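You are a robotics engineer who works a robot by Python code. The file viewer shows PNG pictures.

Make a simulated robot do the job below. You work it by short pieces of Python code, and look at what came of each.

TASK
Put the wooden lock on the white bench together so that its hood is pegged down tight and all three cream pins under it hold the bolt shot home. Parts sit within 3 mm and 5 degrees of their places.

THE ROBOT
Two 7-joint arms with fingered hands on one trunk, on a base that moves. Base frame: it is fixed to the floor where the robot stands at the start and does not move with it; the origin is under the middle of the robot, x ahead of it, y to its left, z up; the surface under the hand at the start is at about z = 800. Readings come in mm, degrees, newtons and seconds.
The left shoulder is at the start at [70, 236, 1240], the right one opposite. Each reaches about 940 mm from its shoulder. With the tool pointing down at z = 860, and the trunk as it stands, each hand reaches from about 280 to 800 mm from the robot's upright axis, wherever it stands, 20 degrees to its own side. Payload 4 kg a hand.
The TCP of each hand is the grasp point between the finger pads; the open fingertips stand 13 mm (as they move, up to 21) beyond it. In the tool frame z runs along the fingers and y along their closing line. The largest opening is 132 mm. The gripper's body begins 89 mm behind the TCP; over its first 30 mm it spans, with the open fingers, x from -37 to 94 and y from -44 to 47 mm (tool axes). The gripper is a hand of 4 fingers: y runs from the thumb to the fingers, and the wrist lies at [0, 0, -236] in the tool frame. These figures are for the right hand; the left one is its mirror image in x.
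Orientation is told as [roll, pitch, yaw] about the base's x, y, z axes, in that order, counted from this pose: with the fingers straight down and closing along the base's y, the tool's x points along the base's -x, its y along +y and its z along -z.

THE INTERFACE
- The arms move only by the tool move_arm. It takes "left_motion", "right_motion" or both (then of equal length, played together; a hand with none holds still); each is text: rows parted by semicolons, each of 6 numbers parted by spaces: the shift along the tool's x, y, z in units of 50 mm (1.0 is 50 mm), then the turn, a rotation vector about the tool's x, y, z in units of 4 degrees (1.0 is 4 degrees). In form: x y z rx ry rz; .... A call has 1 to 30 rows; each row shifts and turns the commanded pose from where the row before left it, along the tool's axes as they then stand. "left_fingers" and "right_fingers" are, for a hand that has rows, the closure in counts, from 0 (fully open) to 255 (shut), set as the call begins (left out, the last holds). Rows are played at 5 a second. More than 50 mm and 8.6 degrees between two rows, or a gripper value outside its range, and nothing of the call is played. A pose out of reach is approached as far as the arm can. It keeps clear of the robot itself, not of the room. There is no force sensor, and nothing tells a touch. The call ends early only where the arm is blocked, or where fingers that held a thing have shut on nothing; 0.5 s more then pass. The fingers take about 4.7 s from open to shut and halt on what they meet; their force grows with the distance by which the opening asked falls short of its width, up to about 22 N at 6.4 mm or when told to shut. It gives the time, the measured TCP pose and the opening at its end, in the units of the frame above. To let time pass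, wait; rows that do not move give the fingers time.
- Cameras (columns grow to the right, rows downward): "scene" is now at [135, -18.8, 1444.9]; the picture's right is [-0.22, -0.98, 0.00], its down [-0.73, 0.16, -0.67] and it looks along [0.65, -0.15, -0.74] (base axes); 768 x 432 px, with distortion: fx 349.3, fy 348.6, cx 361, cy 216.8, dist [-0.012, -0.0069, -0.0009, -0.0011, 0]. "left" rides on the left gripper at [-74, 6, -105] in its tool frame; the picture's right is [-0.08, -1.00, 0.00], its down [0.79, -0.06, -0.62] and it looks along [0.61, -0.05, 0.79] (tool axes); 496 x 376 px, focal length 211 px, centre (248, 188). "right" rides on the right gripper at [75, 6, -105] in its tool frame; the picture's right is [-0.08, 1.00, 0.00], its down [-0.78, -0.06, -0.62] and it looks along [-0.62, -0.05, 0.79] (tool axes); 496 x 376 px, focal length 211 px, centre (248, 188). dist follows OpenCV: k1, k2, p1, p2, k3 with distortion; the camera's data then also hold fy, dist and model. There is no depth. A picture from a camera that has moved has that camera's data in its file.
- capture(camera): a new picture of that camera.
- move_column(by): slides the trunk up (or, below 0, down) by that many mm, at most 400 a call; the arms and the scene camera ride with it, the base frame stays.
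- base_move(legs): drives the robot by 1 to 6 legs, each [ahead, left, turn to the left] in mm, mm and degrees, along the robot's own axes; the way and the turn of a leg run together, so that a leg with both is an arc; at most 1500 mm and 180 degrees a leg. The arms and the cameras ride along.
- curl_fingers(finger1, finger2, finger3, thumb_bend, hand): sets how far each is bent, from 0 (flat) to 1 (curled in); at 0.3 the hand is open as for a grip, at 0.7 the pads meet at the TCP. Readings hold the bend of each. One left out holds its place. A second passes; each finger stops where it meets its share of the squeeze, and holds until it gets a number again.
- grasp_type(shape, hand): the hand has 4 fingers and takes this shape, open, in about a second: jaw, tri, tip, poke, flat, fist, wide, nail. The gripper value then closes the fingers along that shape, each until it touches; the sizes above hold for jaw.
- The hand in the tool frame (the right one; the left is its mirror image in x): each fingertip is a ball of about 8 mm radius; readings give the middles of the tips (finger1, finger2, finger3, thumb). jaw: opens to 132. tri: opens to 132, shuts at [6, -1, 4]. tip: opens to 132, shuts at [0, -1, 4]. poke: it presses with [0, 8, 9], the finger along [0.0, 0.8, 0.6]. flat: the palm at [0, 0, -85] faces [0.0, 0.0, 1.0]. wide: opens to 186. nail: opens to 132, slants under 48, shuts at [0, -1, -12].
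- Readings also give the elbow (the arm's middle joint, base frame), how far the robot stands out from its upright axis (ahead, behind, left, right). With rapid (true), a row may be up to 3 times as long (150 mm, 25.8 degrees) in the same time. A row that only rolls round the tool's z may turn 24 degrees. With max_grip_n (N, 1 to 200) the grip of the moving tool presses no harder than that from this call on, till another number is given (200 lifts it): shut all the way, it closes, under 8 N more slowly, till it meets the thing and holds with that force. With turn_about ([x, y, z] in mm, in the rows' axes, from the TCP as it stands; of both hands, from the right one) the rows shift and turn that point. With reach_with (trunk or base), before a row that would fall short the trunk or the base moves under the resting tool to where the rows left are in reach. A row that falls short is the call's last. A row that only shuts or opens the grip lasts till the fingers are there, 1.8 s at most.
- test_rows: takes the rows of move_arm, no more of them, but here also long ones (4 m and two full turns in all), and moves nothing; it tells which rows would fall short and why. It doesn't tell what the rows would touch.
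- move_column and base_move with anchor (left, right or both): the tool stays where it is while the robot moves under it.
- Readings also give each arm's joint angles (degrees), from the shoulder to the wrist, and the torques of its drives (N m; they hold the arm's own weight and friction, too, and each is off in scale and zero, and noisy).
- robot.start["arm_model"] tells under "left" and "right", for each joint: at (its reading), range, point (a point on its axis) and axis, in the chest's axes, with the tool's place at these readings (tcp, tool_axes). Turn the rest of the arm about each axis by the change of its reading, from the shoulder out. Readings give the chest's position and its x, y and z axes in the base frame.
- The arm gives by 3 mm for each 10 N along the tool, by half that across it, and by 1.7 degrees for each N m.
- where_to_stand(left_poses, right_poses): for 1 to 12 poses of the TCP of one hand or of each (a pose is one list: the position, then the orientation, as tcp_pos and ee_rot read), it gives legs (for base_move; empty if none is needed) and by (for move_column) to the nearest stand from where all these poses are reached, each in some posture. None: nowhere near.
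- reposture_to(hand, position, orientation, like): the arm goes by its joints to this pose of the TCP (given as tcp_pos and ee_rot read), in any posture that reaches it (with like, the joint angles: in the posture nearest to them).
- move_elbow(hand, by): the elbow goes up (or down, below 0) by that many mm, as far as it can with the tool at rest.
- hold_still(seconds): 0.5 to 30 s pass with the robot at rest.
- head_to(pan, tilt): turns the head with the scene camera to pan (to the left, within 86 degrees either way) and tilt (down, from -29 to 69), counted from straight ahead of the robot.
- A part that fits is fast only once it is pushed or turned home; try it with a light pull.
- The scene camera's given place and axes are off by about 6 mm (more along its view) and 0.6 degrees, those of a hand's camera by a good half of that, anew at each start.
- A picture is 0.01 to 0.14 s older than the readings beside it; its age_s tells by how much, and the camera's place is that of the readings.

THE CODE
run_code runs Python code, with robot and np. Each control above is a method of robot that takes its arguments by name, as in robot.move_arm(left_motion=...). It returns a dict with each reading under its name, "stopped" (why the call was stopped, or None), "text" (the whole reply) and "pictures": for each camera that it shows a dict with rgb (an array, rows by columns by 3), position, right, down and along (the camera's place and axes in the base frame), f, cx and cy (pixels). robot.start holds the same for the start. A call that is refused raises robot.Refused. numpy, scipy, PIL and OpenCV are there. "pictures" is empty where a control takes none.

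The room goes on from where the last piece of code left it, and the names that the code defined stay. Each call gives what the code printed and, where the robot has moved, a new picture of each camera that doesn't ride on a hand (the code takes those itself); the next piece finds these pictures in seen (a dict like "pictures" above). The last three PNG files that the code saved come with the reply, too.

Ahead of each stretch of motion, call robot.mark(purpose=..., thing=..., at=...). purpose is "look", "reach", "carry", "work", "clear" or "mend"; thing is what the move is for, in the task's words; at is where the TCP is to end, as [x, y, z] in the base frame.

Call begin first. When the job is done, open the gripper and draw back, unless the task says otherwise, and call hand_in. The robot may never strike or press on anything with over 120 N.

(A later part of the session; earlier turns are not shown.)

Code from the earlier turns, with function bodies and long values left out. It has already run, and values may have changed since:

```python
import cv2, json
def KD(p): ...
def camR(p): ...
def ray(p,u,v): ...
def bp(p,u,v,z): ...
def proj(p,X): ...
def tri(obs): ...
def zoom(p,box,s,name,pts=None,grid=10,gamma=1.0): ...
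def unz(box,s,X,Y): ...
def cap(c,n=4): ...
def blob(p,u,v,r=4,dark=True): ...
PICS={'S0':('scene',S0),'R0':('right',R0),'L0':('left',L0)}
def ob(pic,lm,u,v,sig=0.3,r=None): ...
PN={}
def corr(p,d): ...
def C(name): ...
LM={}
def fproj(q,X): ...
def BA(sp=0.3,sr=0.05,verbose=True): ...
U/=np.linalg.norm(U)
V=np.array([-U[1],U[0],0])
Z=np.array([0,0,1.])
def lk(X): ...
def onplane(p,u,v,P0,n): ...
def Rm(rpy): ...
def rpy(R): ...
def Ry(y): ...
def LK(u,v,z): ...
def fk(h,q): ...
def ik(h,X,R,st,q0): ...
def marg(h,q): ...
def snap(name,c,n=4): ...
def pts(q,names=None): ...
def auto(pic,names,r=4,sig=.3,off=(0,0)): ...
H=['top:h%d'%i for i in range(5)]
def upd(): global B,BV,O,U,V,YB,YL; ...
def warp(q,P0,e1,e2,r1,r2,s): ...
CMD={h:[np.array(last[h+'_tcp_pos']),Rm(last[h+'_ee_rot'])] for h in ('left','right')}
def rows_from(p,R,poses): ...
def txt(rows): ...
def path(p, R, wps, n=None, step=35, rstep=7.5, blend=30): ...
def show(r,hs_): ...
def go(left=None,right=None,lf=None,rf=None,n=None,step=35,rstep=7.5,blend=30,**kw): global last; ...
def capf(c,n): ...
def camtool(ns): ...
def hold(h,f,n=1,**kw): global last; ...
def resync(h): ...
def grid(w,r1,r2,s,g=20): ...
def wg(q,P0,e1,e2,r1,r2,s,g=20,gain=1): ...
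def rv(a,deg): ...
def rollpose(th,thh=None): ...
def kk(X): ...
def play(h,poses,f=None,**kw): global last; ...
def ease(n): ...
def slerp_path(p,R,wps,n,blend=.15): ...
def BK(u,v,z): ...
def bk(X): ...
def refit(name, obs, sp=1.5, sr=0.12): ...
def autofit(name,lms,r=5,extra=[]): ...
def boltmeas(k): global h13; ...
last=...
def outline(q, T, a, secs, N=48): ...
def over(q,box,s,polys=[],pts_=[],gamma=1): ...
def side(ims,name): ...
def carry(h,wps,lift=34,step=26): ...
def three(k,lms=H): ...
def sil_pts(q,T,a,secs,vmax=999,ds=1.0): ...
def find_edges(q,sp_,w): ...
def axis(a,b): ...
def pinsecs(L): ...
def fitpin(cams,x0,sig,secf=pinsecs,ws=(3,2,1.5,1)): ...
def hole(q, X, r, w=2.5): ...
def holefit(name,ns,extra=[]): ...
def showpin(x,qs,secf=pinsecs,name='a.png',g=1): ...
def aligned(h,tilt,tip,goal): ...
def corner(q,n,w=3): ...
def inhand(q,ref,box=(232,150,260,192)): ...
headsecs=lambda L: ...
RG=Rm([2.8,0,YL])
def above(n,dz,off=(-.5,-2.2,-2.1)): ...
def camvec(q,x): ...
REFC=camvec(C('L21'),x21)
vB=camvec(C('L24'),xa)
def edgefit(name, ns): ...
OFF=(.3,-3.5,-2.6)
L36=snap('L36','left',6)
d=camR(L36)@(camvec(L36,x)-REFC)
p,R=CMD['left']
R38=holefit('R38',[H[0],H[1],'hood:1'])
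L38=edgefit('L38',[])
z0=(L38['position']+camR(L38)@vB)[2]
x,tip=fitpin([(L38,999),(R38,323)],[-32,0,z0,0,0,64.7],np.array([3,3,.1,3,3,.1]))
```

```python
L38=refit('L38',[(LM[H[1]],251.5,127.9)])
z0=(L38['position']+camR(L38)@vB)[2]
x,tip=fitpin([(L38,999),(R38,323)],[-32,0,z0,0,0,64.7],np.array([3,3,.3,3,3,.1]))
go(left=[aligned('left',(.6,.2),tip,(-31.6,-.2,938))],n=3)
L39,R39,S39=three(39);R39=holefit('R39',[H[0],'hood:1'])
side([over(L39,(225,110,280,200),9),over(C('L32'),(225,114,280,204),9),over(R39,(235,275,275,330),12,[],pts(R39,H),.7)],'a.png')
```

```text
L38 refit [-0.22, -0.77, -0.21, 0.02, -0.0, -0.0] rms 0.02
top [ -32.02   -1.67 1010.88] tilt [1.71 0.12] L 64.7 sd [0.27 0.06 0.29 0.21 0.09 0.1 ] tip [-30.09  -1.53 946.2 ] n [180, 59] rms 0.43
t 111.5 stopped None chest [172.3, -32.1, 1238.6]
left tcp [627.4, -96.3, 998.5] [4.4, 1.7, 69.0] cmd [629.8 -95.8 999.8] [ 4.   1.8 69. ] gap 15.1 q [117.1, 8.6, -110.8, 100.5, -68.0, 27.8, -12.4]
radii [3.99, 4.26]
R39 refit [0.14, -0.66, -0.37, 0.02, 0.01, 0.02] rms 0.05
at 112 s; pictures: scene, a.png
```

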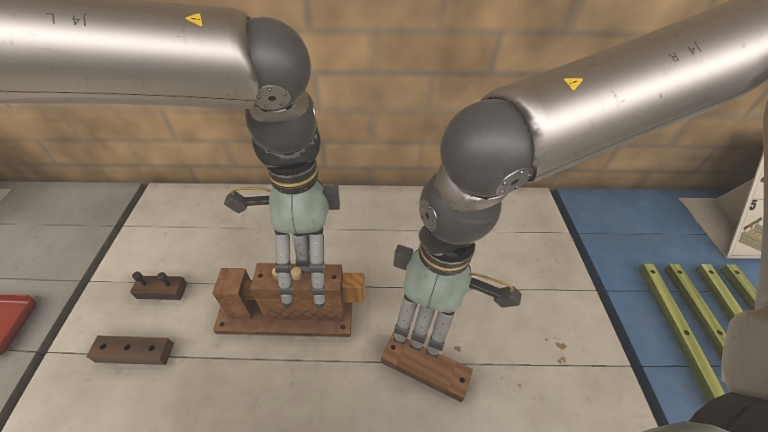

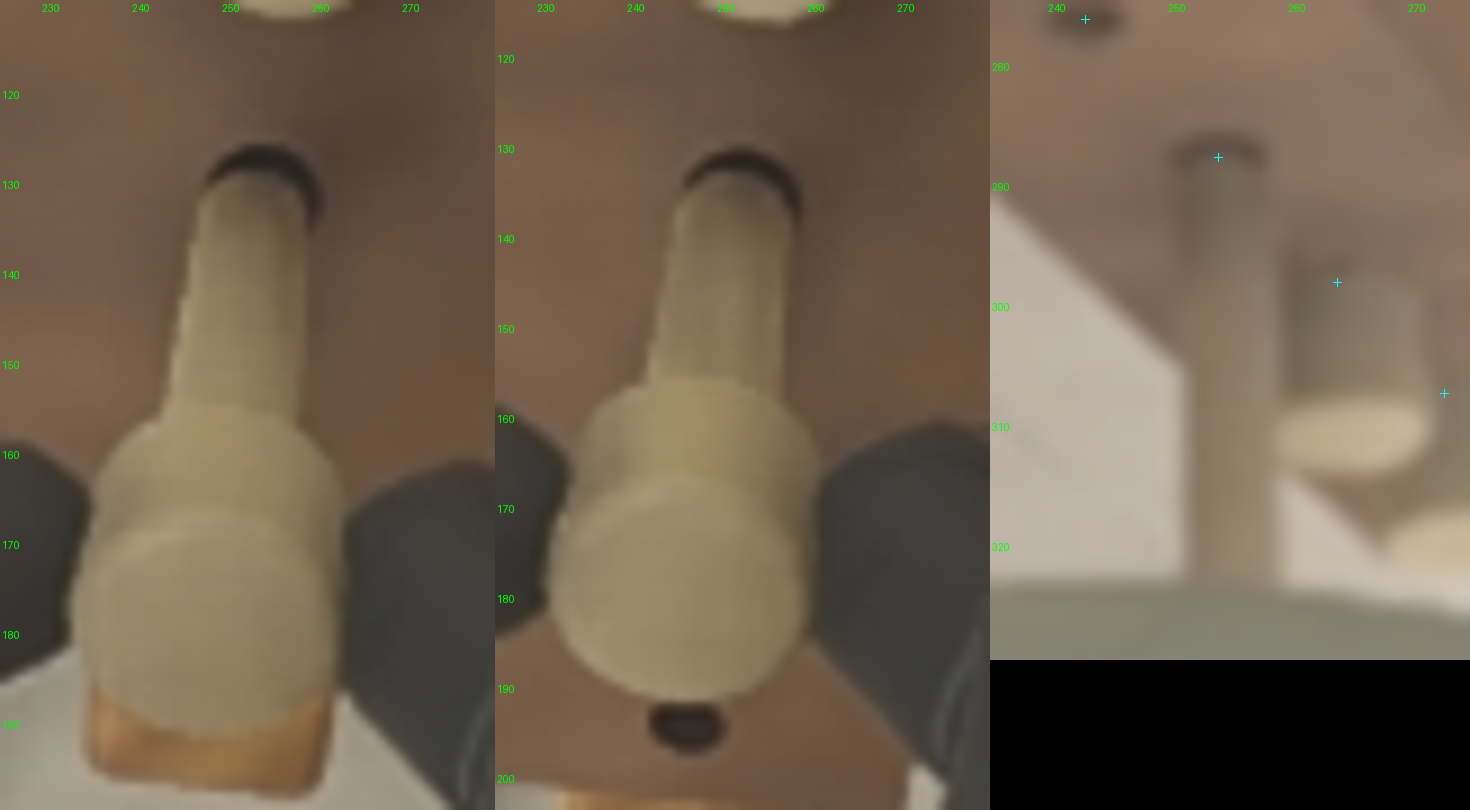

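```python
p,R=CMD['left'];play('left',[(p-.4*V-.1*U-dz*Z,R) for dz in (1,3,6,10,14,18)])
L40=snap('L40','left',4)
if inhand(L40,L39)<1.6:
    p,R=CMD['left'];go(left=[(p-27*Z+.2*V,R)],n=7)
    L41=snap('L41','left',4)
    if inhand(L41,L40)<2.1:
        robot.mark(purpose='clear',thing='medium cream pin',at=[float(v) for v in CMD['left'][0]])
        hold('left',190)
L42,R42,S42=three(42);R42=holefit('R42',[H[0],'hood:1']);L42=holefit('L42',[H[0]])
x,tip=fitpin([(L42,999),(R42,323)],[-32,0,951,0,0,14],np.array([.3,.3,5,.3,.3,1]),headsecs)
showpin(x,[(L42,8,30),(R42,12,24)],headsecs,g=.7)
```

```text
t 113.2 stopped None chest [172.4, -32.2, 1238.6]
left tcp [628.6, -95.7, 981.7] [3.9, 1.6, 69.1] cmd [630.1 -96.1 981.8] [ 4.   1.8 69. ] gap 15.1 q [115.4, 8.6, -111.6, 100.9, -67.1, 25.4, -12.0]
[[-22.8, 82.0, 1.8], [-0.7, 13.9, 5.1], [23.6, 82.9, 0.4], [-0.2, -17.3, 2.9]]
shift in hand [-0.2  0.2] 0.91
t 114.8 stopped None chest [172.4, -32.2, 1238.6]
left tcp [626.8, -96.5, 955.3] [4.0, 1.7, 68.9] cmd [629.9 -96.  954.8] [ 4.   1.8 69. ] gap 15.1 q [112.6, 8.0, -112.9, 100.7, -65.7, 22.5, -11.8]
shift in hand [-0.2  0.5] 0.88
t 116.5 stopped None chest [172.4, -32.2, 1238.6]
left tcp [626.9, -96.5, 955.4] [3.9, 1.7, 69.0] cmd [629.9 -96.  954.8] [ 4.   1.8 69. ] gap 33.0 q [112.6, 8.0, -112.9, 100.7, -65.8, 22.5, -11.8]
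[[-22.9, 98.8, -8.6], [0.3, 25.2, 5.9], [22.7, 101.1, -11.0], [0.1, -25.6, 3.7]]
radii [4.12, 4.25]
R42 refit [0.08, -0.7, -0.25, 0.02, 0.0, 0.02] rms 0.04
radii [4.32]
L42 refit [-0.57, -0.7, 0.03, 0.01, -0.01, 0.0] rms 0.02
top [-31.55   0.31 951.74] tilt [-5.46 -0.14] L 14.0 sd [0.17 0.06 0.11 1.03 0.3  1.  ] tip [-32.88   0.28 937.8 ] n [108, 57] rms 0.79
at 117 s; pictures: scene, a.png
```

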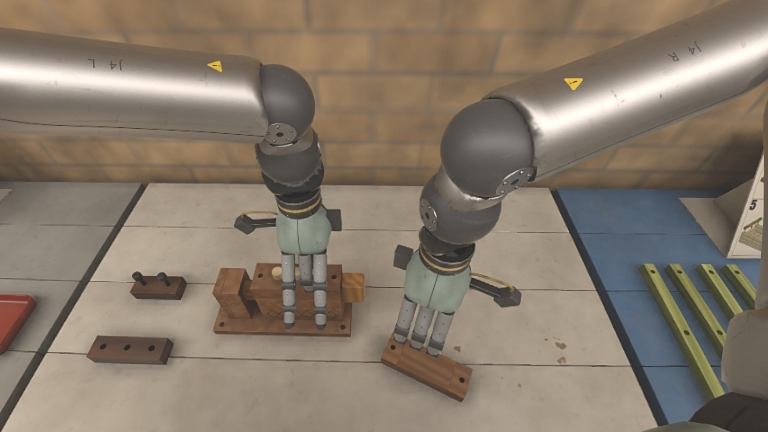

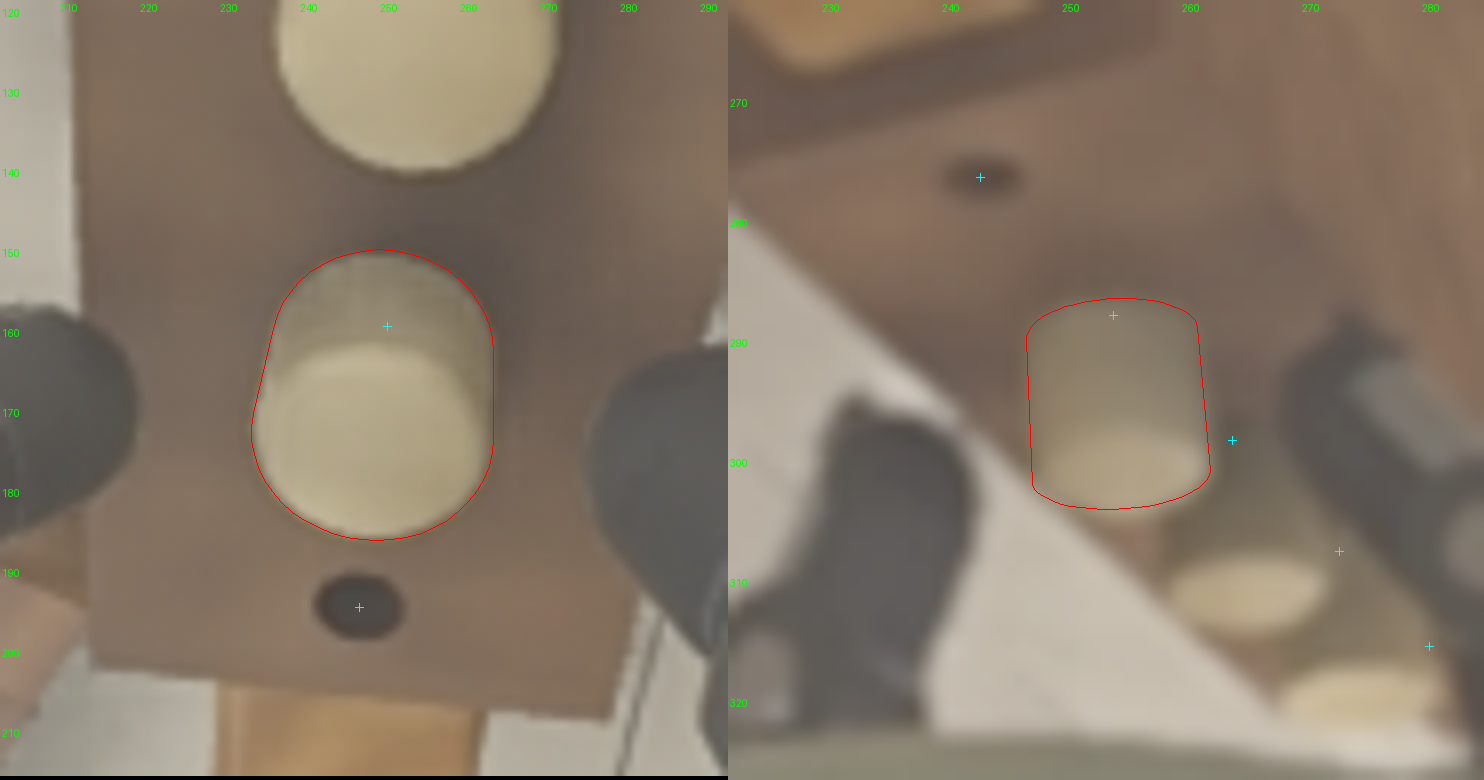

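```python
HC=(LM['hood:1']+LM['hood:2'])/2;HD=LM['hood:1']-LM['hood:2'];print(np.linalg.norm(HD));HD/=np.linalg.norm(HD);HV=np.array([-HD[1],HD[0],0]);YH=np.degrees(np.arctan2(HD[1],HD[0]));print(HC,YH)
def HK(u,v,z): X=HC+u*HD+v*HV;X[2]=z;return X
def hk(X): d=np.array(X)-HC;return np.array([d@HD,d@HV,X[2]])
print('cam',hk(R42['position']),'cmd',hk(CMD['right'][0]))
route=[(HK(0,-1,900),Ry(YH)),(HK(0,-1,822),Ry(YH)),(HK(0,-1,860),Ry(YH)),(LK(-170,75,985),Ry(52)),(LK(-60,25,992),Ry(64)),(LK(0,0,985),Ry(YL)),(LK(0,0,955),Ry(YL))]
t=robot.test_rows(right_motion=txt(rows_from(*CMD['right'],route)))['text'];print(t)
if 'short' not in t:
    robot.mark(purpose='reach',thing='hood',at=[float(v) for v in HK(0,0,822)])
    go(left=[(LK(-28,-4,992),RG),(LK(205,-28,1000),RG)],right=[route[0],(HK(0,-1,850),Ry(YH))],step=28)
    L43,R43,S43=three(43)
    zoom(R43,(0,0,496,376),3,'a.png',pts(R43,['hood:1','hood:2']),grid=20)
    S43=holefit('S43',[H[0],H[4],'scr:FL','scr:FR'])
    side([over(S43,(245,255,370,305),9,sum([outline(S43,LK(u,0,951.5),-Z,[(0,9,14,9)]) for u in(-32,0,32)],[])),over(L43,(215,235,285,320),7)],'b.png')
```

```text
125.92202974730773
[ 461.5 -237.9  827.5] 43.96476390037419
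cam [ -47.5  -15.7 1068. ] cmd [ 29.4 -18.  965. ]
right hand would fall short: row 5, 6, 7 (row 5: the arm would meet the other arm; short by 52.0 mm and 5.0 degrees; the last pose is in reach with the trunk moved by -400.0 mm; with reach_with the robot looks for a place from which the rows are in reach)
right fingertips at the last pose, as now bent (base frame): [[586.0, -72.0, 949.0], [594.0, -50.0, 949.0], [602.0, -29.0, 949.0], [680.0, -83.0, 951.0]]
at 117 s; pictures: scene
```

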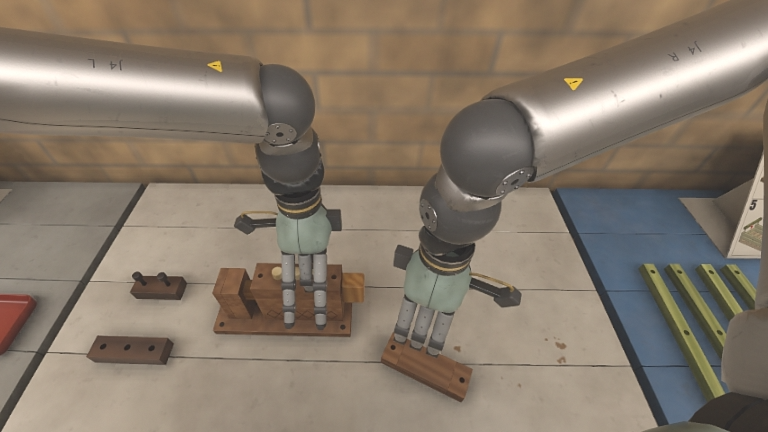

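```python
robot.mark(purpose='reach',thing='hood',at=[float(v) for v in HK(0,0,822)])
go(left=[(LK(-28,-4,992),RG),(LK(205,-28,1000),RG)],right=[(HK(5,-2,900),Ry(YH)),(HK(0,0,850),Ry(YH))],step=28)
L43,R43,S43=three(43)
zoom(R43,(0,0,496,376),3,'a.png',pts(R43,['hood:1','hood:2']),grid=20)
S43=holefit('S43',[H[0],H[4],'scr:FL','scr:FR'])
side([over(S43,(245,255,370,305),9,sum([outline(S43,LK(u,0,951.5),-Z,[(0,9,14,9)]) for u in(-32,0,32)],[])),over(L43,(205,235,285,320),7)],'b.png')
R43=holefit('R43',['hood:1','hood:2']);print(hk(R43['position']))
print(robot.test_rows(right_motion=txt(rows_from(*CMD['right'],route[1:])))['text'])
```

```text
t 120.0 stopped None chest [171.6, -30.2, 1239.8]
left tcp [736.3, 115.4, 999.2] [2.9, 0.0, 69.1] cmd [ 738.4  115.9 1000. ] [ 2.8  0.  69. ] gap 33.0 q [122.5, 31.0, -126.6, 98.0, -69.8, 26.7, -42.0]
right tcp [460.4, -238.7, 847.4] [0.1, -0.1, 44.4] cmd [ 461.5 -237.9  850. ] [ 0.  0. 44.] gap 73.7 q [101.0, 37.2, -122.5, 140.4, -66.2, -13.9, 46.6]
radii [4.3, 4.31, 4.81, 4.76]
S43 refit [-0.12, 0.26, 0.45, 0.02, -0.02, -0.01] rms 0.12
radii [4.42, 4.55]
R43 refit [-0.11, -0.11, -0.71, 0.0, 0.05, -0.07] rms 0.13
[-74.1   7.9 954. ]
every row is in reach
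right fingertips at the last pose, as now bent (base frame): [[586.0, -72.0, 949.0], [594.0, -50.0, 949.0], [602.0, -29.0, 949.0], [680.0, -83.0, 950.0]]
at 120 s; pictures: scene, a.png, b.png
```

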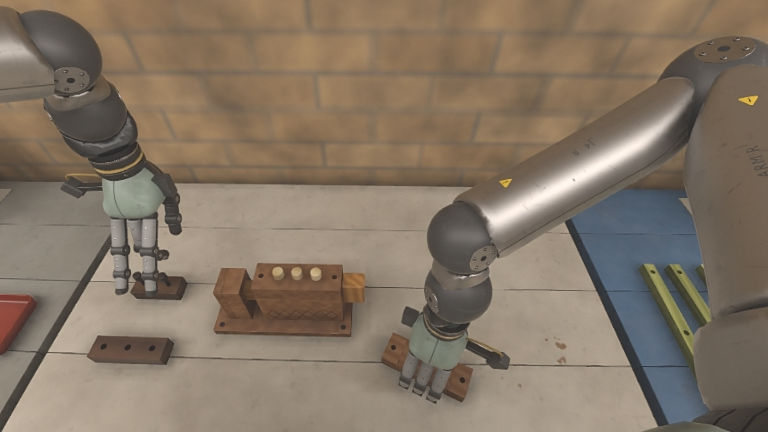

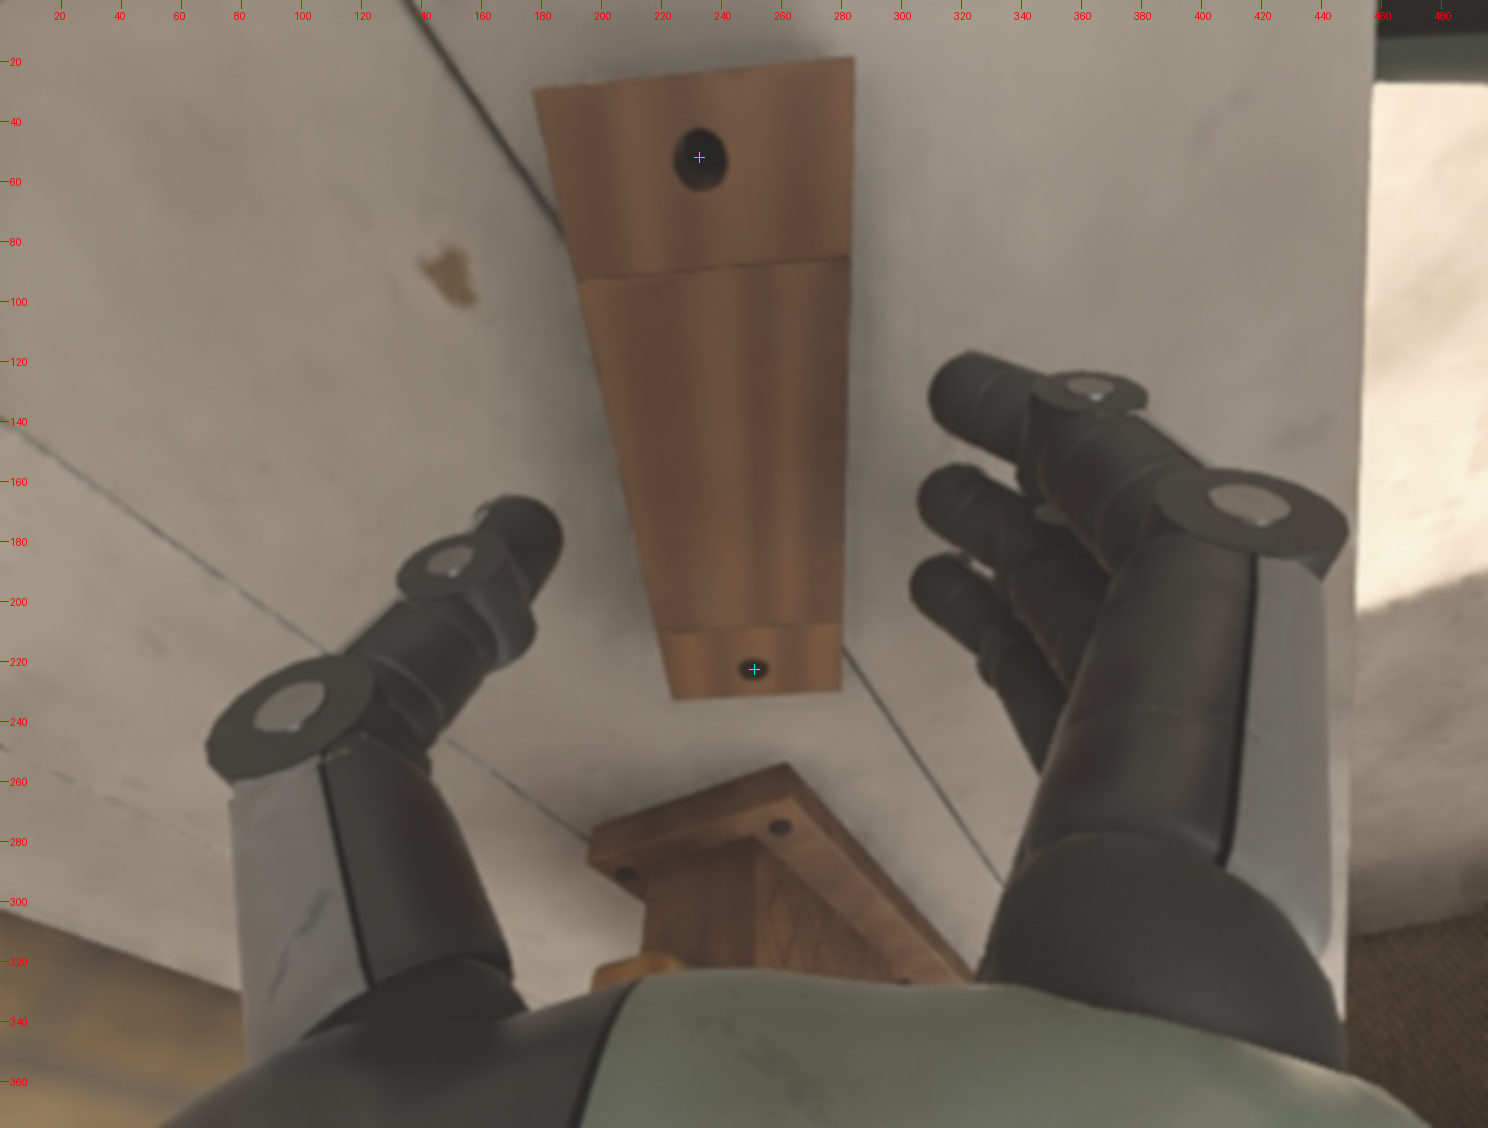

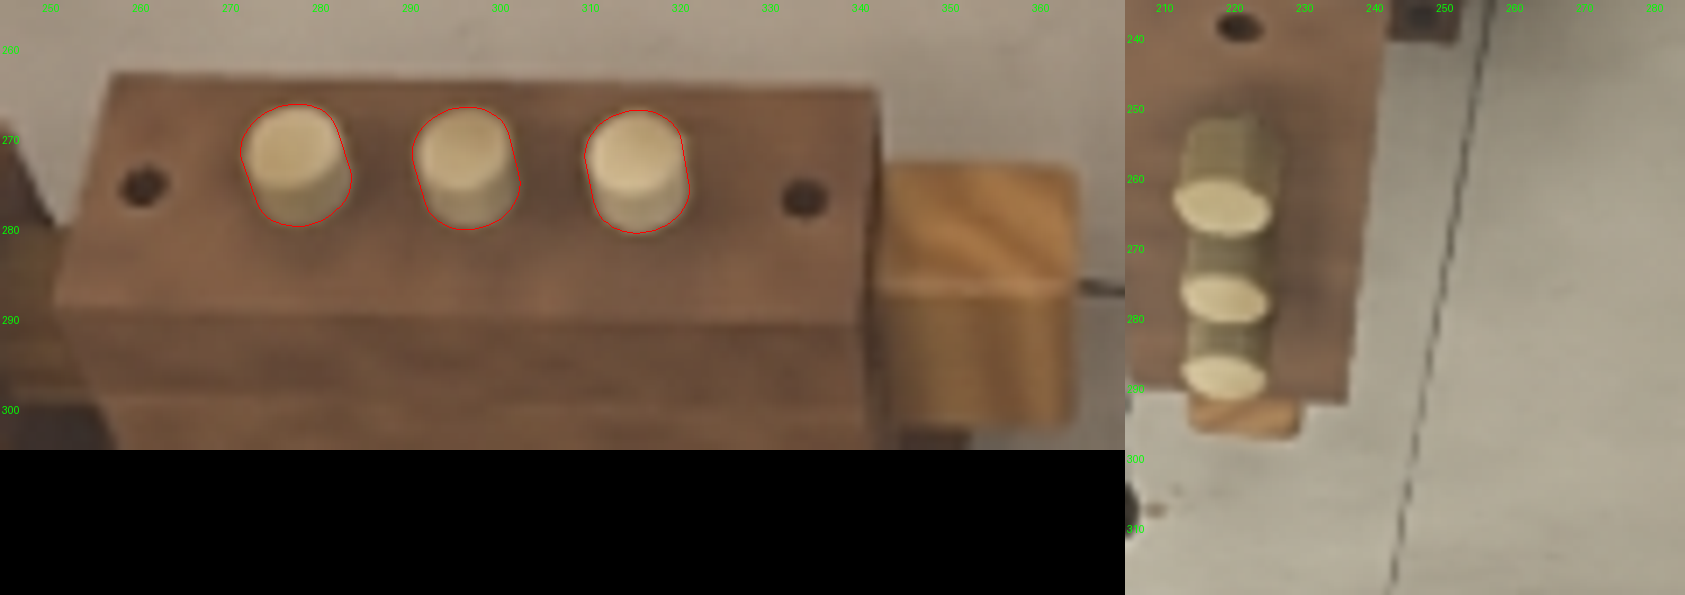

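```python
p,R=CMD['right'];go(right=[(p+1.4*HV-28.5*Z,Ry(YH-.3))],n=5,rf=128)
R44=snap('R44','right',6);R44=holefit('R44',['hood:1','hood:2']);print(hk(R44['position']))
hold('right',255,max_grip_n=8)
robot.mark(purpose='carry',thing='hood',at=[float(v) for v in LK(0,0,955)])
p,R=CMD['right'];go(right=[(p+12*Z,R)],n=3)
R45=snap('R45','right',6)
hh44=proj(R44,[LM['hood:1'],LM['hood:2']]);hh45=np.array([blob(R45,*uv,r) for uv,r in zip(hh44,(9,18))]);print(np.array([blob(R44,*uv,r) for uv,r in zip(hh44,(9,18))]).ravel(),hh45.ravel())
side([over(R44,(110,0,400,340),3),over(R45,(110,0,400,340),3,[],hh44)],'a.png')
```

```text
t 121.5 stopped None chest [172.0, -31.2, 1238.0]
right tcp [457.7, -238.7, 821.0] [0.0, -0.1, 43.9] cmd [ 460.5 -236.9  821.5] [ 0.   0.  43.7] gap 65.0 q [97.7, 36.1, -125.2, 137.9, -63.8, -17.7, 45.0]
radii [4.4, 4.58]
R44 refit [0.56, -0.16, 0.03, 0.0, 0.02, -0.02] rms 0.03
[-75.2   9.8 926.2]
t 123.0 stopped None chest [172.2, -31.2, 1238.0]
right tcp [457.8, -238.8, 820.9] [0.1, -0.1, 43.9] cmd [ 460.5 -236.9  821.5] [ 0.   0.  43.7] gap 48.1 q [97.7, 36.1, -125.1, 137.9, -63.8, -17.7, 44.9]
[[23.7, 32.4, 5.5], [-0.4, 31.6, 5.4], [-23.9, 31.6, 5.1], [0.6, -33.8, 3.0]]
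t 124.1 stopped None chest [172.2, -31.2, 1238.0]
right tcp [457.1, -238.8, 833.4] [0.0, 0.0, 43.9] cmd [ 460.5 -236.9  833.5] [ 0.   0.  43.7] gap 47.7 q [99.4, 36.4, -124.1, 139.4, -64.8, -16.0, 46.4]
[250.3 250.5 225.   63.5] [252.  250.6 228.5  64.1]
at 124 s; pictures: scene, a.png
```

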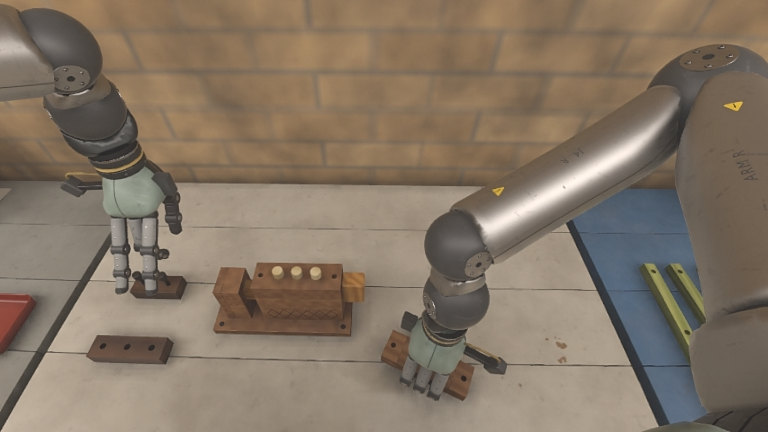

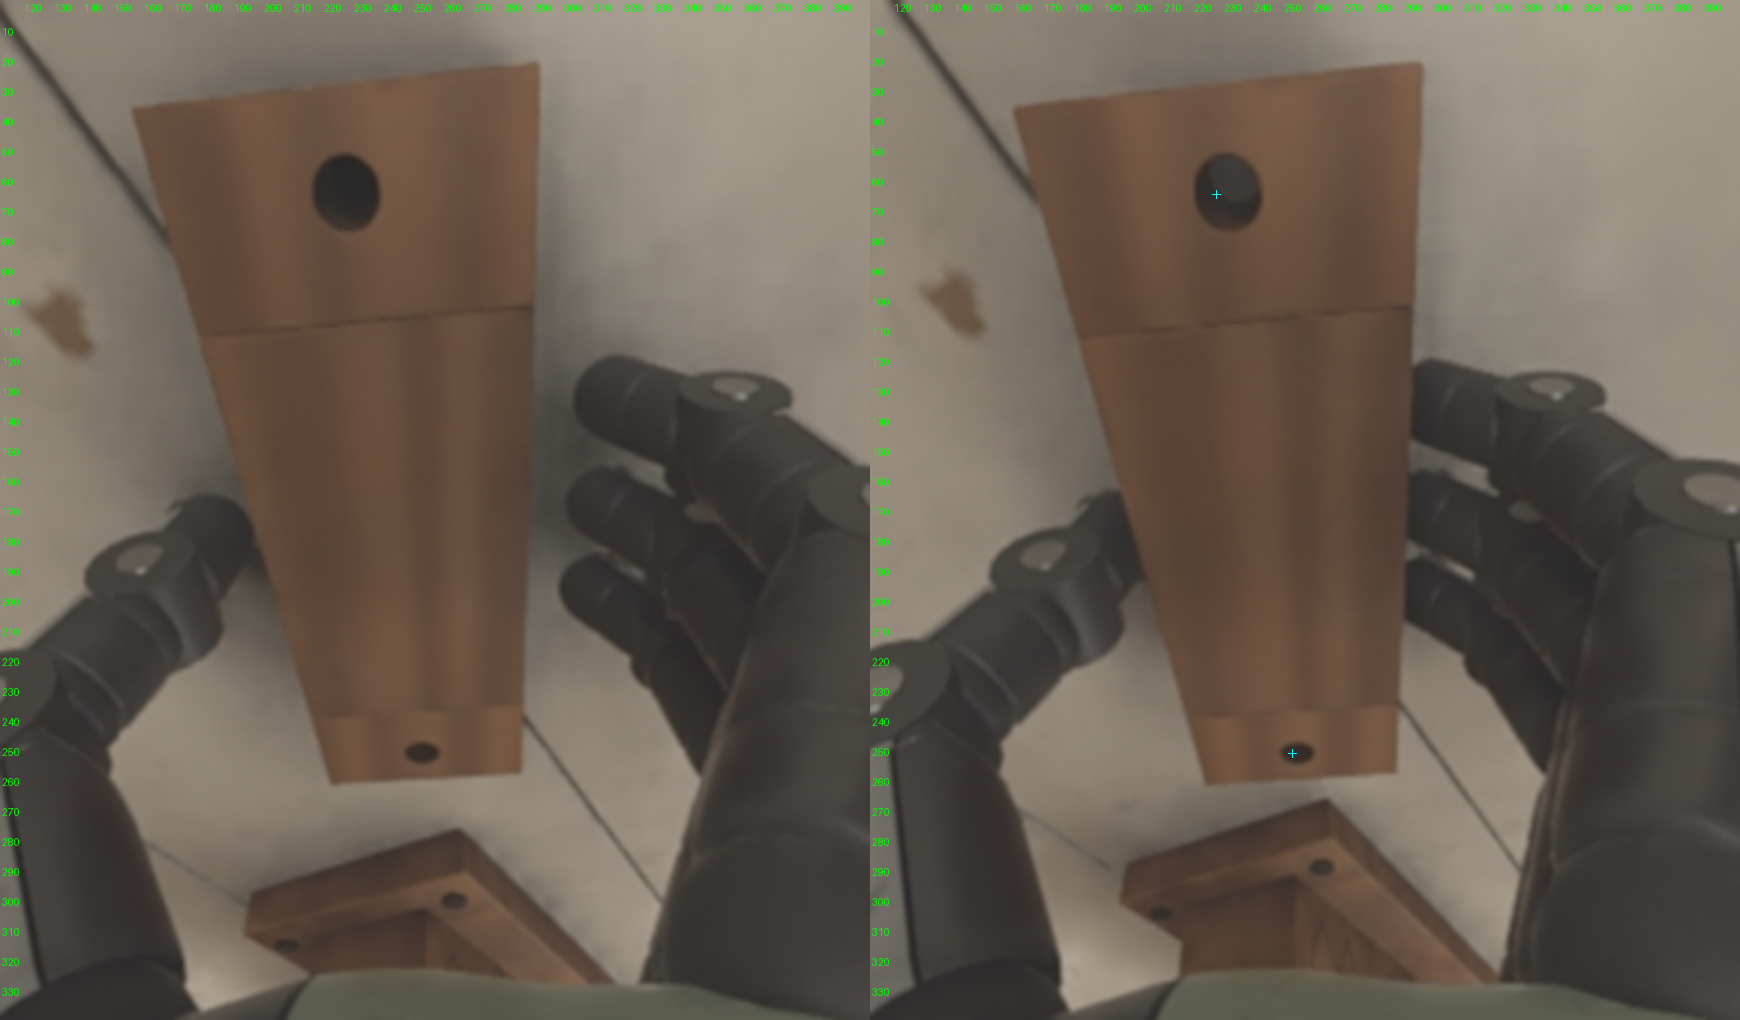

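```python
go(right=[(LK(-218,100,910),Ry(44)),(LK(-170,76,985),Ry(52)),(LK(-50,20,990),Ry(65)),(LK(1,-1.5,979),Ry(YL-.2))],step=20,rstep=5,blend=35)
L46,R46,S46=three(46)
print(hh45.ravel(),np.array([blob(R46,*uv,r) for uv,r in zip(hh45,(9,18))]).ravel())
def boxpolys(q,c,R,dims):
    l,w,h=dims;Cn=np.array([[a*l/2,b*w/2,-k*h] for k in(0,1) for a,b in((1,1),(1,-1),(-1,-1),(-1,1))])@R.T+c
    uv=fproj(q,Cn);return [uv[:4],cv2.convexHull(uv.astype(np.float32))[:,0]]
RLK=np.c_[U,V,Z]
side([over(R46,(110,0,400,340),3,boxpolys(R46,LK(0,0,935.3),RLK,(150,52,0))[:1],pts(R46,['scr:FR','scr:BR','scr:FL'])),over(L46,(165,190,285,345),6,boxpolys(L46,LK(0,0,935.3),RLK,(150,52,0))[:1],pts(L46,[H[4],'scr:FL']))],'a.png')
over(S46,(205,215,380,340),8,boxpolys(S46,LK(0,0,935.3),RLK,(150,52,0))[:1]).save('b.png')
```

```text
t 129.2 stopped None chest [173.3, -29.9, 1240.1]
right tcp [638.2, -65.4, 978.8] [-0.2, 0.1, 69.1] cmd [640.7 -65.2 979. ] [ 0.   0.  68.8] gap 47.7 q [114.7, 6.5, -110.2, 101.2, -68.4, 20.3, 18.3]
[252.  250.6 228.5  64.1] [252.  250.6 228.8  63.9]
at 129 s; pictures: scene, a.png, b.png
```

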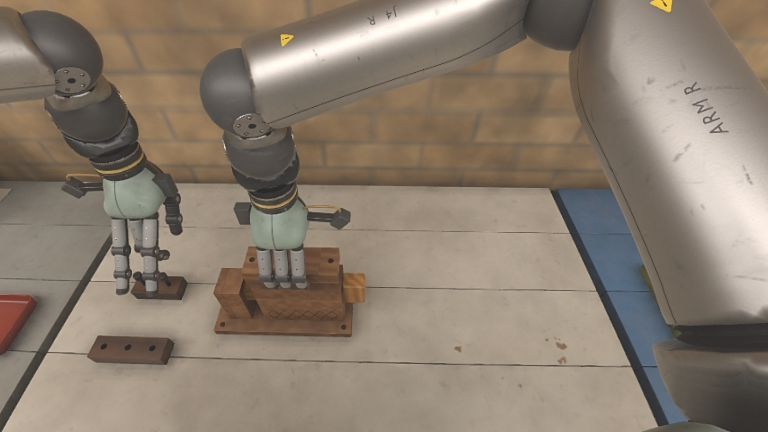

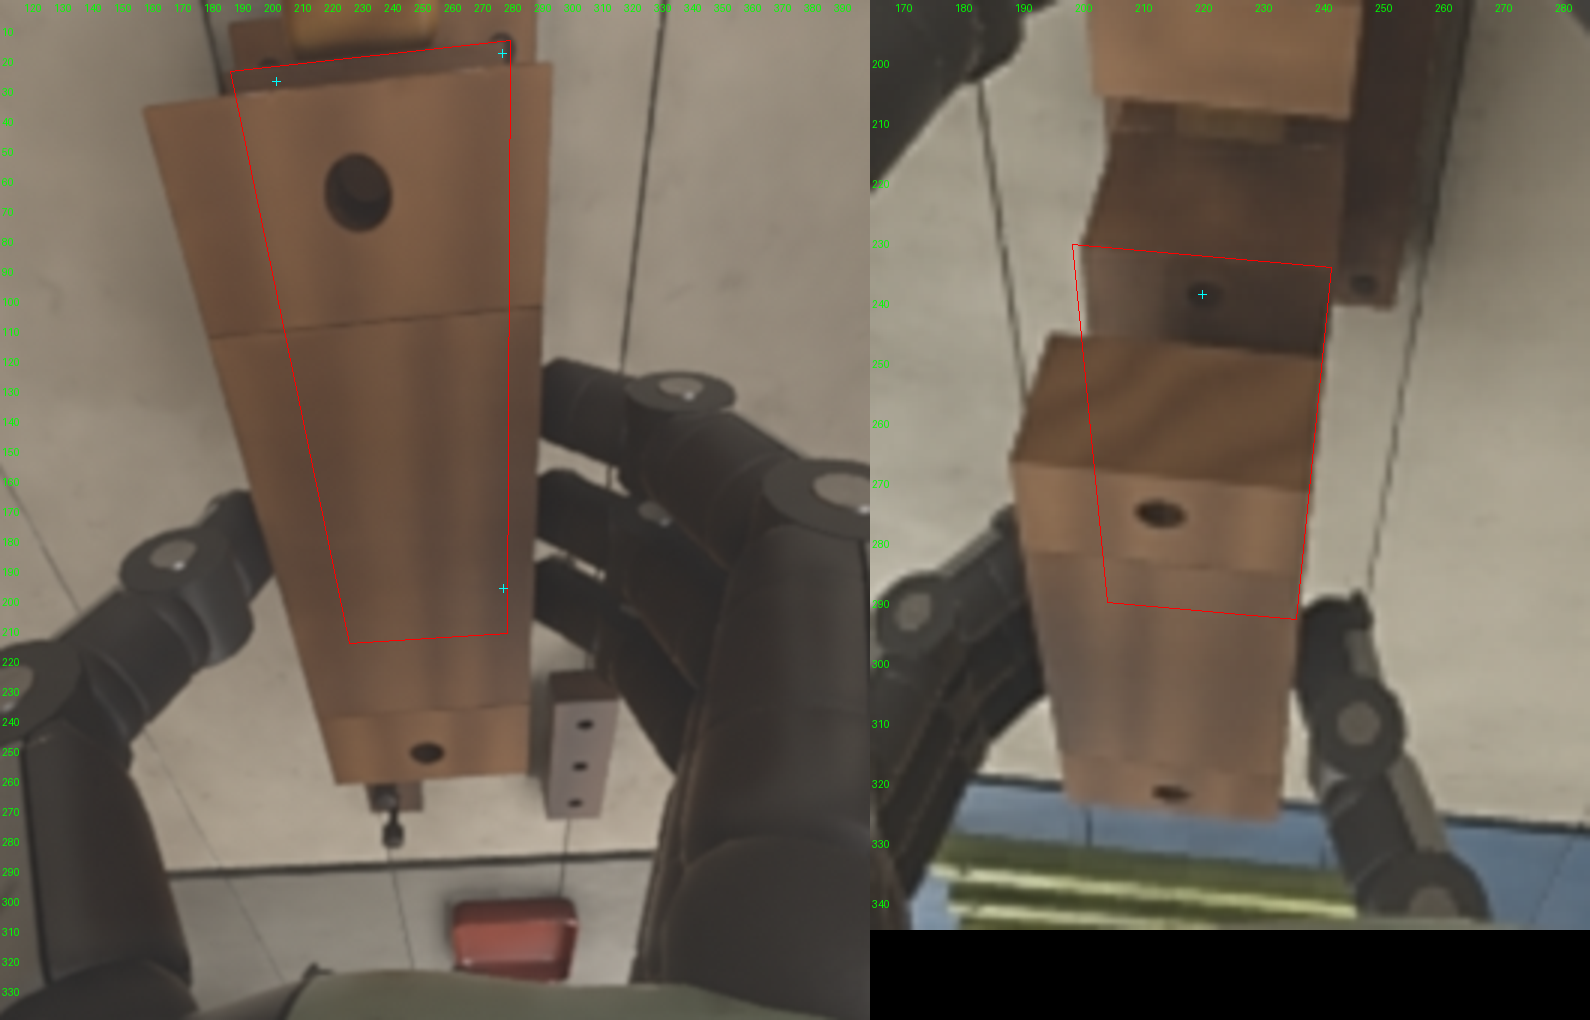

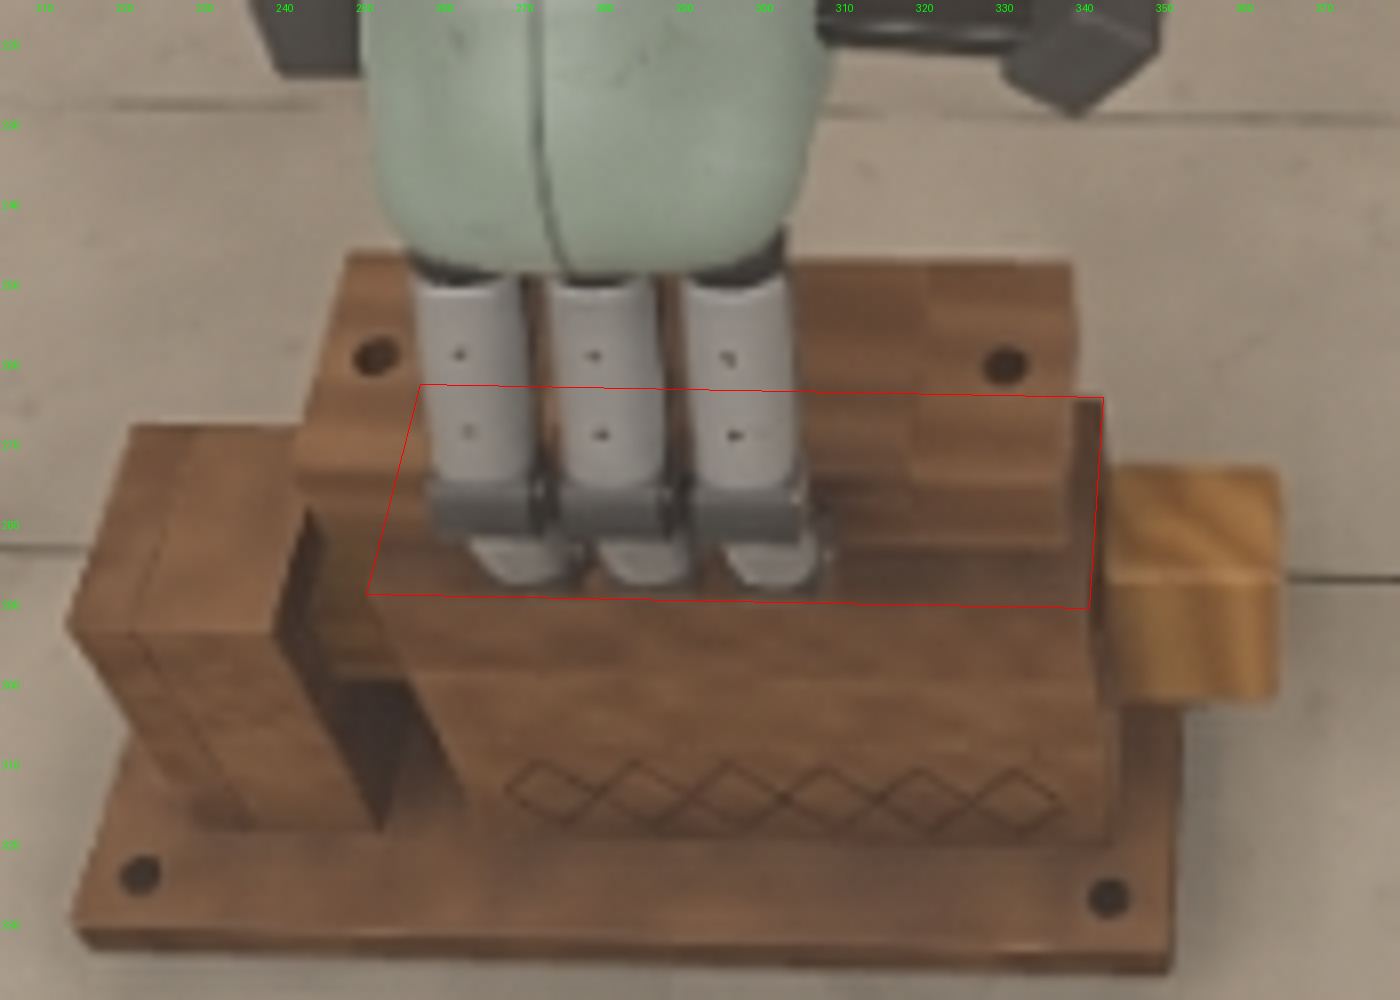

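```python
L43=edgefit('L43',[H[4]]);SBL=bp(L43,*blob(L43,246.7,237,4),LM['scr:FL'][2]);print(lk(SBL),lk(LM['scr:FL']),lk(LM['scr:BR']))
KP=bp(L43,*cv2.cornerSubPix(cv2.cvtColor(L43['rgb'],cv2.COLOR_RGB2GRAY),np.array([[[244.7,209.3]]],np.float32),(3,3),(-1,-1),(3,30,.01))[0,0],918);LM['kp']=KP
def hoodmeas(k,z,h4=True):
    Lk=C('L%d'%k);Sk=C('S%d'%k)
    Lk=refit('L%d'%k,[(SBL,*blob(Lk,*proj(Lk,SBL)[0],4)),corner(Lk,'kp')]+([(LM[H[4]],*blob(Lk,*proj(Lk,LM[H[4]])[0],5))] if h4 else []))
    Sk=autofit('S%d'%k,['scr:FR','scr:FL'],5,[(LM[n],*blob(Sk,*proj(Sk,LM[n])[0],3)) for n in ('tab:s2','tab:s3')])
    out=[]
    for u in (63,-63):
        X=LK(u,0,z)
        a=blob(Lk,*proj(Lk,X)[0],6 if u>0 else 3);b=blob(Sk,*proj(Sk,X)[0],4);X,e=tri([(Lk,*a),(Sk,*b)])
        a=hole(Lk,X,4.3,1.5)[0];b=hole(Sk,X,4.3,1.5)[0];X,e=tri([(Lk,*a),(Sk,*b)])
        with np.printoptions(precision=2): print(lk(X),e)
        out.append(lk(X))
    return np.array(out),Lk,Sk
hm,L46,S46=hoodmeas(46,984)
for uv in [(194.3,244.7),(240,249),(188,266),(238.3,271)]: print(lk(onplane(L46,*uv,LK(hm[0,0]+12.2,0,0),U)))
for uv in [(199.3,230.3),(242.3,234)]: print('housing',lk(onplane(L46,*uv,LK(75,0,0),U)))
```

```text
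L43 refit [-1.01, -1.02, 0.84, 0.07, 0.01, 0.03] rms 0.27
[-68.9 -36.  820.1] [153.9  37.8 820.1] [-73.8 -37.6 820.1]
L46 refit [-1.06, -2.07, 2.78, -0.17, 0.04, 0.11] rms 0.86
S46 refit [-0.12, -0.07, -0.15, 0.0, 0.01, 0.01] rms 0.09
[ 67.34   0.16 983.73] [0.6, 0.6]
[-58.78   0.35 983.92] [1.0, 1.0]
[ 79.5  25.5 956.9]
[ 79.5 -24.7 957.3]
[ 79.5  25.6 982.5]
[ 79.5 -24.9 983.2]
housing [ 75.   25.7 932.9]
housing [ 75.  -26.  932.8]
at 129 s; pictures: none, as the robot has not moved
```

```python
LM['cFL']=LK(75,25.8,935.3);LM['cBL']=LK(75,-25.8,935.3)
PN.pop('L46');L46=refit('L46',[(LM[H[4]],220.2,238.4),(LM['cFL'],199.3,230.3),(LM['cBL'],242.3,234),(LM['scr:BR'],246.8,236.8)])
def reg(name,refname,box):
    # carry a good camera pose over to a new picture from (nearly) the same place
    a=cv2.cvtColor(PICS[refname][1]['rgb'],cv2.COLOR_RGB2GRAY).astype(np.float32)[box[1]:box[3],box[0]:box[2]];b=cv2.cvtColor(PICS[name][1]['rgb'],cv2.COLOR_RGB2GRAY).astype(np.float32)[box[1]:box[3],box[0]:box[2]]
    cc,W=cv2.findTransformECC(a,b,np.eye(2,3,dtype=np.float32),cv2.MOTION_TRANSLATION);print('reg',round(cc,3),np.round(W[:,2],2).tolist())
    q=dict(C(refname));q['rgb']=PICS[name][1]['rgb'];q.pop('_sp',None);q['cx']+=W[0,2];q['cy']+=W[1,2];return q
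def hoodmeas(k,z):
    Lk=reg('L%d'%k,'L46',(195,190,258,228));Sk=C('S%d'%k)
    Sk=autofit('S%d'%k,['scr:FR','scr:FL'],5,[(LM[n],*blob(Sk,*proj(Sk,LM[n])[0],3)) for n in ('tab:s2','tab:s3')])
    out=[]
    for u in (63,-63):
        X=LK(u,0,z)
        a=blob(Lk,*proj(Lk,X)[0],6 if u>0 else 3);b=blob(Sk,*proj(Sk,X)[0],4);X,e=tri([(Lk,*a),(Sk,*b)])
        a=hole(Lk,X,4.3,1.5)[0];b=hole(Sk,X,4.3,1.5)[0];X,e=tri([(Lk,*a),(Sk,*b)])
        with np.printoptions(precision=2): print(lk(X),e)
        out.append(lk(X))
    return np.array(out),Lk,Sk
hm,L46,S46=hoodmeas(46,985)
for uv in [(194.3,244.7),(240,249),(188,266),(238.3,271)]: print(lk(onplane(L46,*uv,LK(hm[0,0]+12.2,0,0),U)))
# the same method on the bare housing, for its bias
Lk=reg('L43','L46',(195,190,258,228));Sk=C('S43');Sk=autofit('S43',['scr:FR','scr:FL'],5,[(LM[n],*blob(Sk,*proj(Sk,LM[n])[0],3)) for n in ('tab:s2','tab:s3')])
with np.printoptions(precision=2):
    BIAS=np.array([lk(tri([(Lk,*hole(Lk,LM[n],4.3,1.5)[0]),(Sk,*hole(Sk,LM[n],4.3,1.5)[0])])[0]) for n in [H[4]]]);print(BIAS,lk(bp(Sk,*hole(Sk,LM[H[0]],4.3)[0],935.3)),lk(bp(Sk,*hole(Sk,LM[H[4]],4.3)[0],935.3)))
```

```text
L46 refit [-0.79, 0.11, 0.25, 0.01, -0.03, 0.01] rms 0.20
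reg 1.0 [0.0, -0.0]
S46 refit [-0.12, -0.07, -0.15, 0.0, 0.01, 0.01] rms 0.09
[ 66.52   0.6  985.51] [0.1, 0.1]
[-59.12   0.67 985.66] [0.2, 0.2]
[ 78.7  25.6 959. ]
[ 78.7 -24.9 959.3]
[ 78.7  25.6 984.7]
[ 78.7 -25.2 985.4]
reg 0.99 [0.10000000149011612, 0.03999999910593033]
S43 refit [-0.18, -0.14, -0.33, -0.0, 0.01, 0.0] rms 0.07
[[ 62.88  -0.31 935.29]] [-62.78  -0.41 935.3 ] [ 62.88  -0.29 935.3 ]
at 129 s; pictures: none, as the robot has not moved
```

```python
p,R=CMD['right'];R2_=rv(U,.4)@R;d=-3.7*U-.95*V
play('right',[(p+d*a-dz*Z,R2_) for a,dz in ((.5,1.5),(.9,4),(1,8),(1,13),(1,18),(1,21.5))])
L47,R47,S47=three(47);print(np.array([blob(R47,*uv,r) for uv,r in zip(hh45,(9,18))]).ravel())
hm,L47,S47=hoodmeas(47,964)
side([over(R47,(180,0,300,100),6,gamma=.5),over(L47,(180,200,260,320),7,gamma=.8)],'a.png')
```

```text
t 130.9 stopped None chest [173.4, -30.0, 1240.1]
right tcp [636.8, -69.6, 956.3] [0.3, 0.1, 69.1] cmd [640.3 -68.9 957.5] [ 0.4  0.  68.8] gap 47.7 q [112.4, 6.7, -111.5, 101.3, -67.3, 18.3, 18.0]
[[22.9, 31.4, 4.6], [0.0, 31.4, 4.8], [-23.9, 31.6, 5.1], [0.6, -33.8, 3.0]]
[252.  250.6 228.9  63.9]
reg 0.999 [-0.019999999552965164, 0.0]
S47 refit [-0.14, -0.06, -0.06, 0.0, 0.01, 0.02] rms 0.10
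[ 61.33   0.36 963.67] [0.1, 0.1]
[-64.23   0.33 964.14] [0.1, 0.1]
at 131 s; pictures: scene, a.png
```

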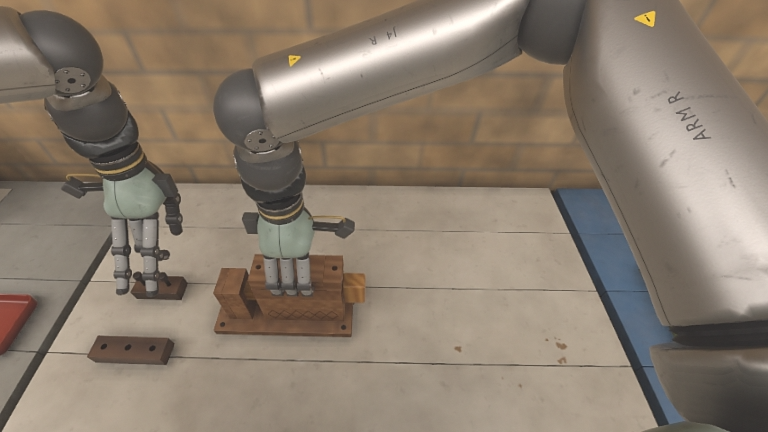

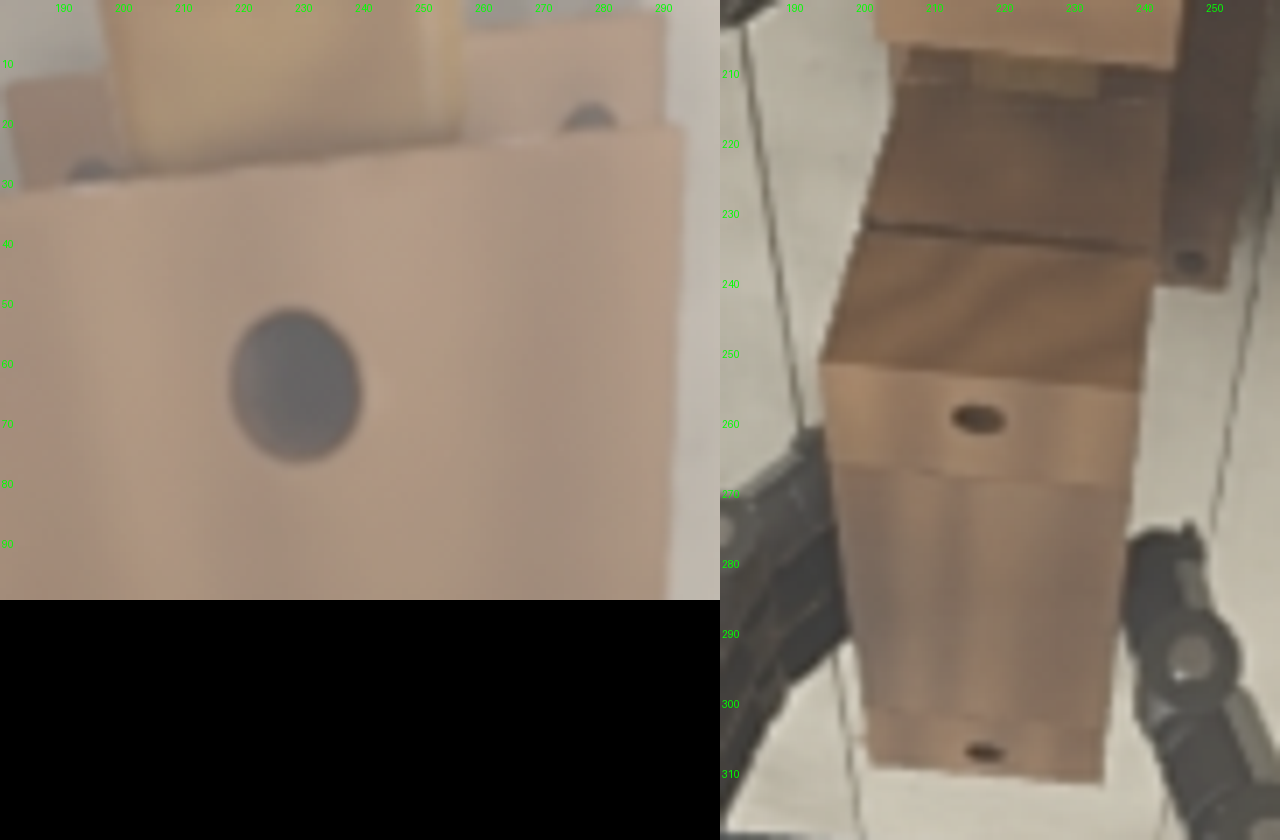

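```python
p,R=CMD['right'];go(right=[(p+1.3*U-.6*V-1.4*Z,R)],n=2)
L48,R48,S48=three(48)
hm,L48,S48=hoodmeas(48,962.5)
```

```text
t 131.5 stopped None chest [173.4, -30.0, 1240.1]
right tcp [638.0, -70.1, 955.0] [0.3, 0.1, 69.1] cmd [641.3 -67.9 956.1] [ 0.4  0.  68.8] gap 47.7 q [112.2, 6.7, -111.6, 101.0, -67.3, 18.2, 17.7]
reg 0.999 [-0.0, -0.029999999329447746]
S48 refit [-0.21, -0.07, -0.15, 0.0, 0.01, 0.01] rms 0.09
[ 61.81  -0.9  962.55] [0.0, 0.0]
[-63.78  -1.18 962.36] [0.2, 0.2]
at 132 s; pictures: scene
```

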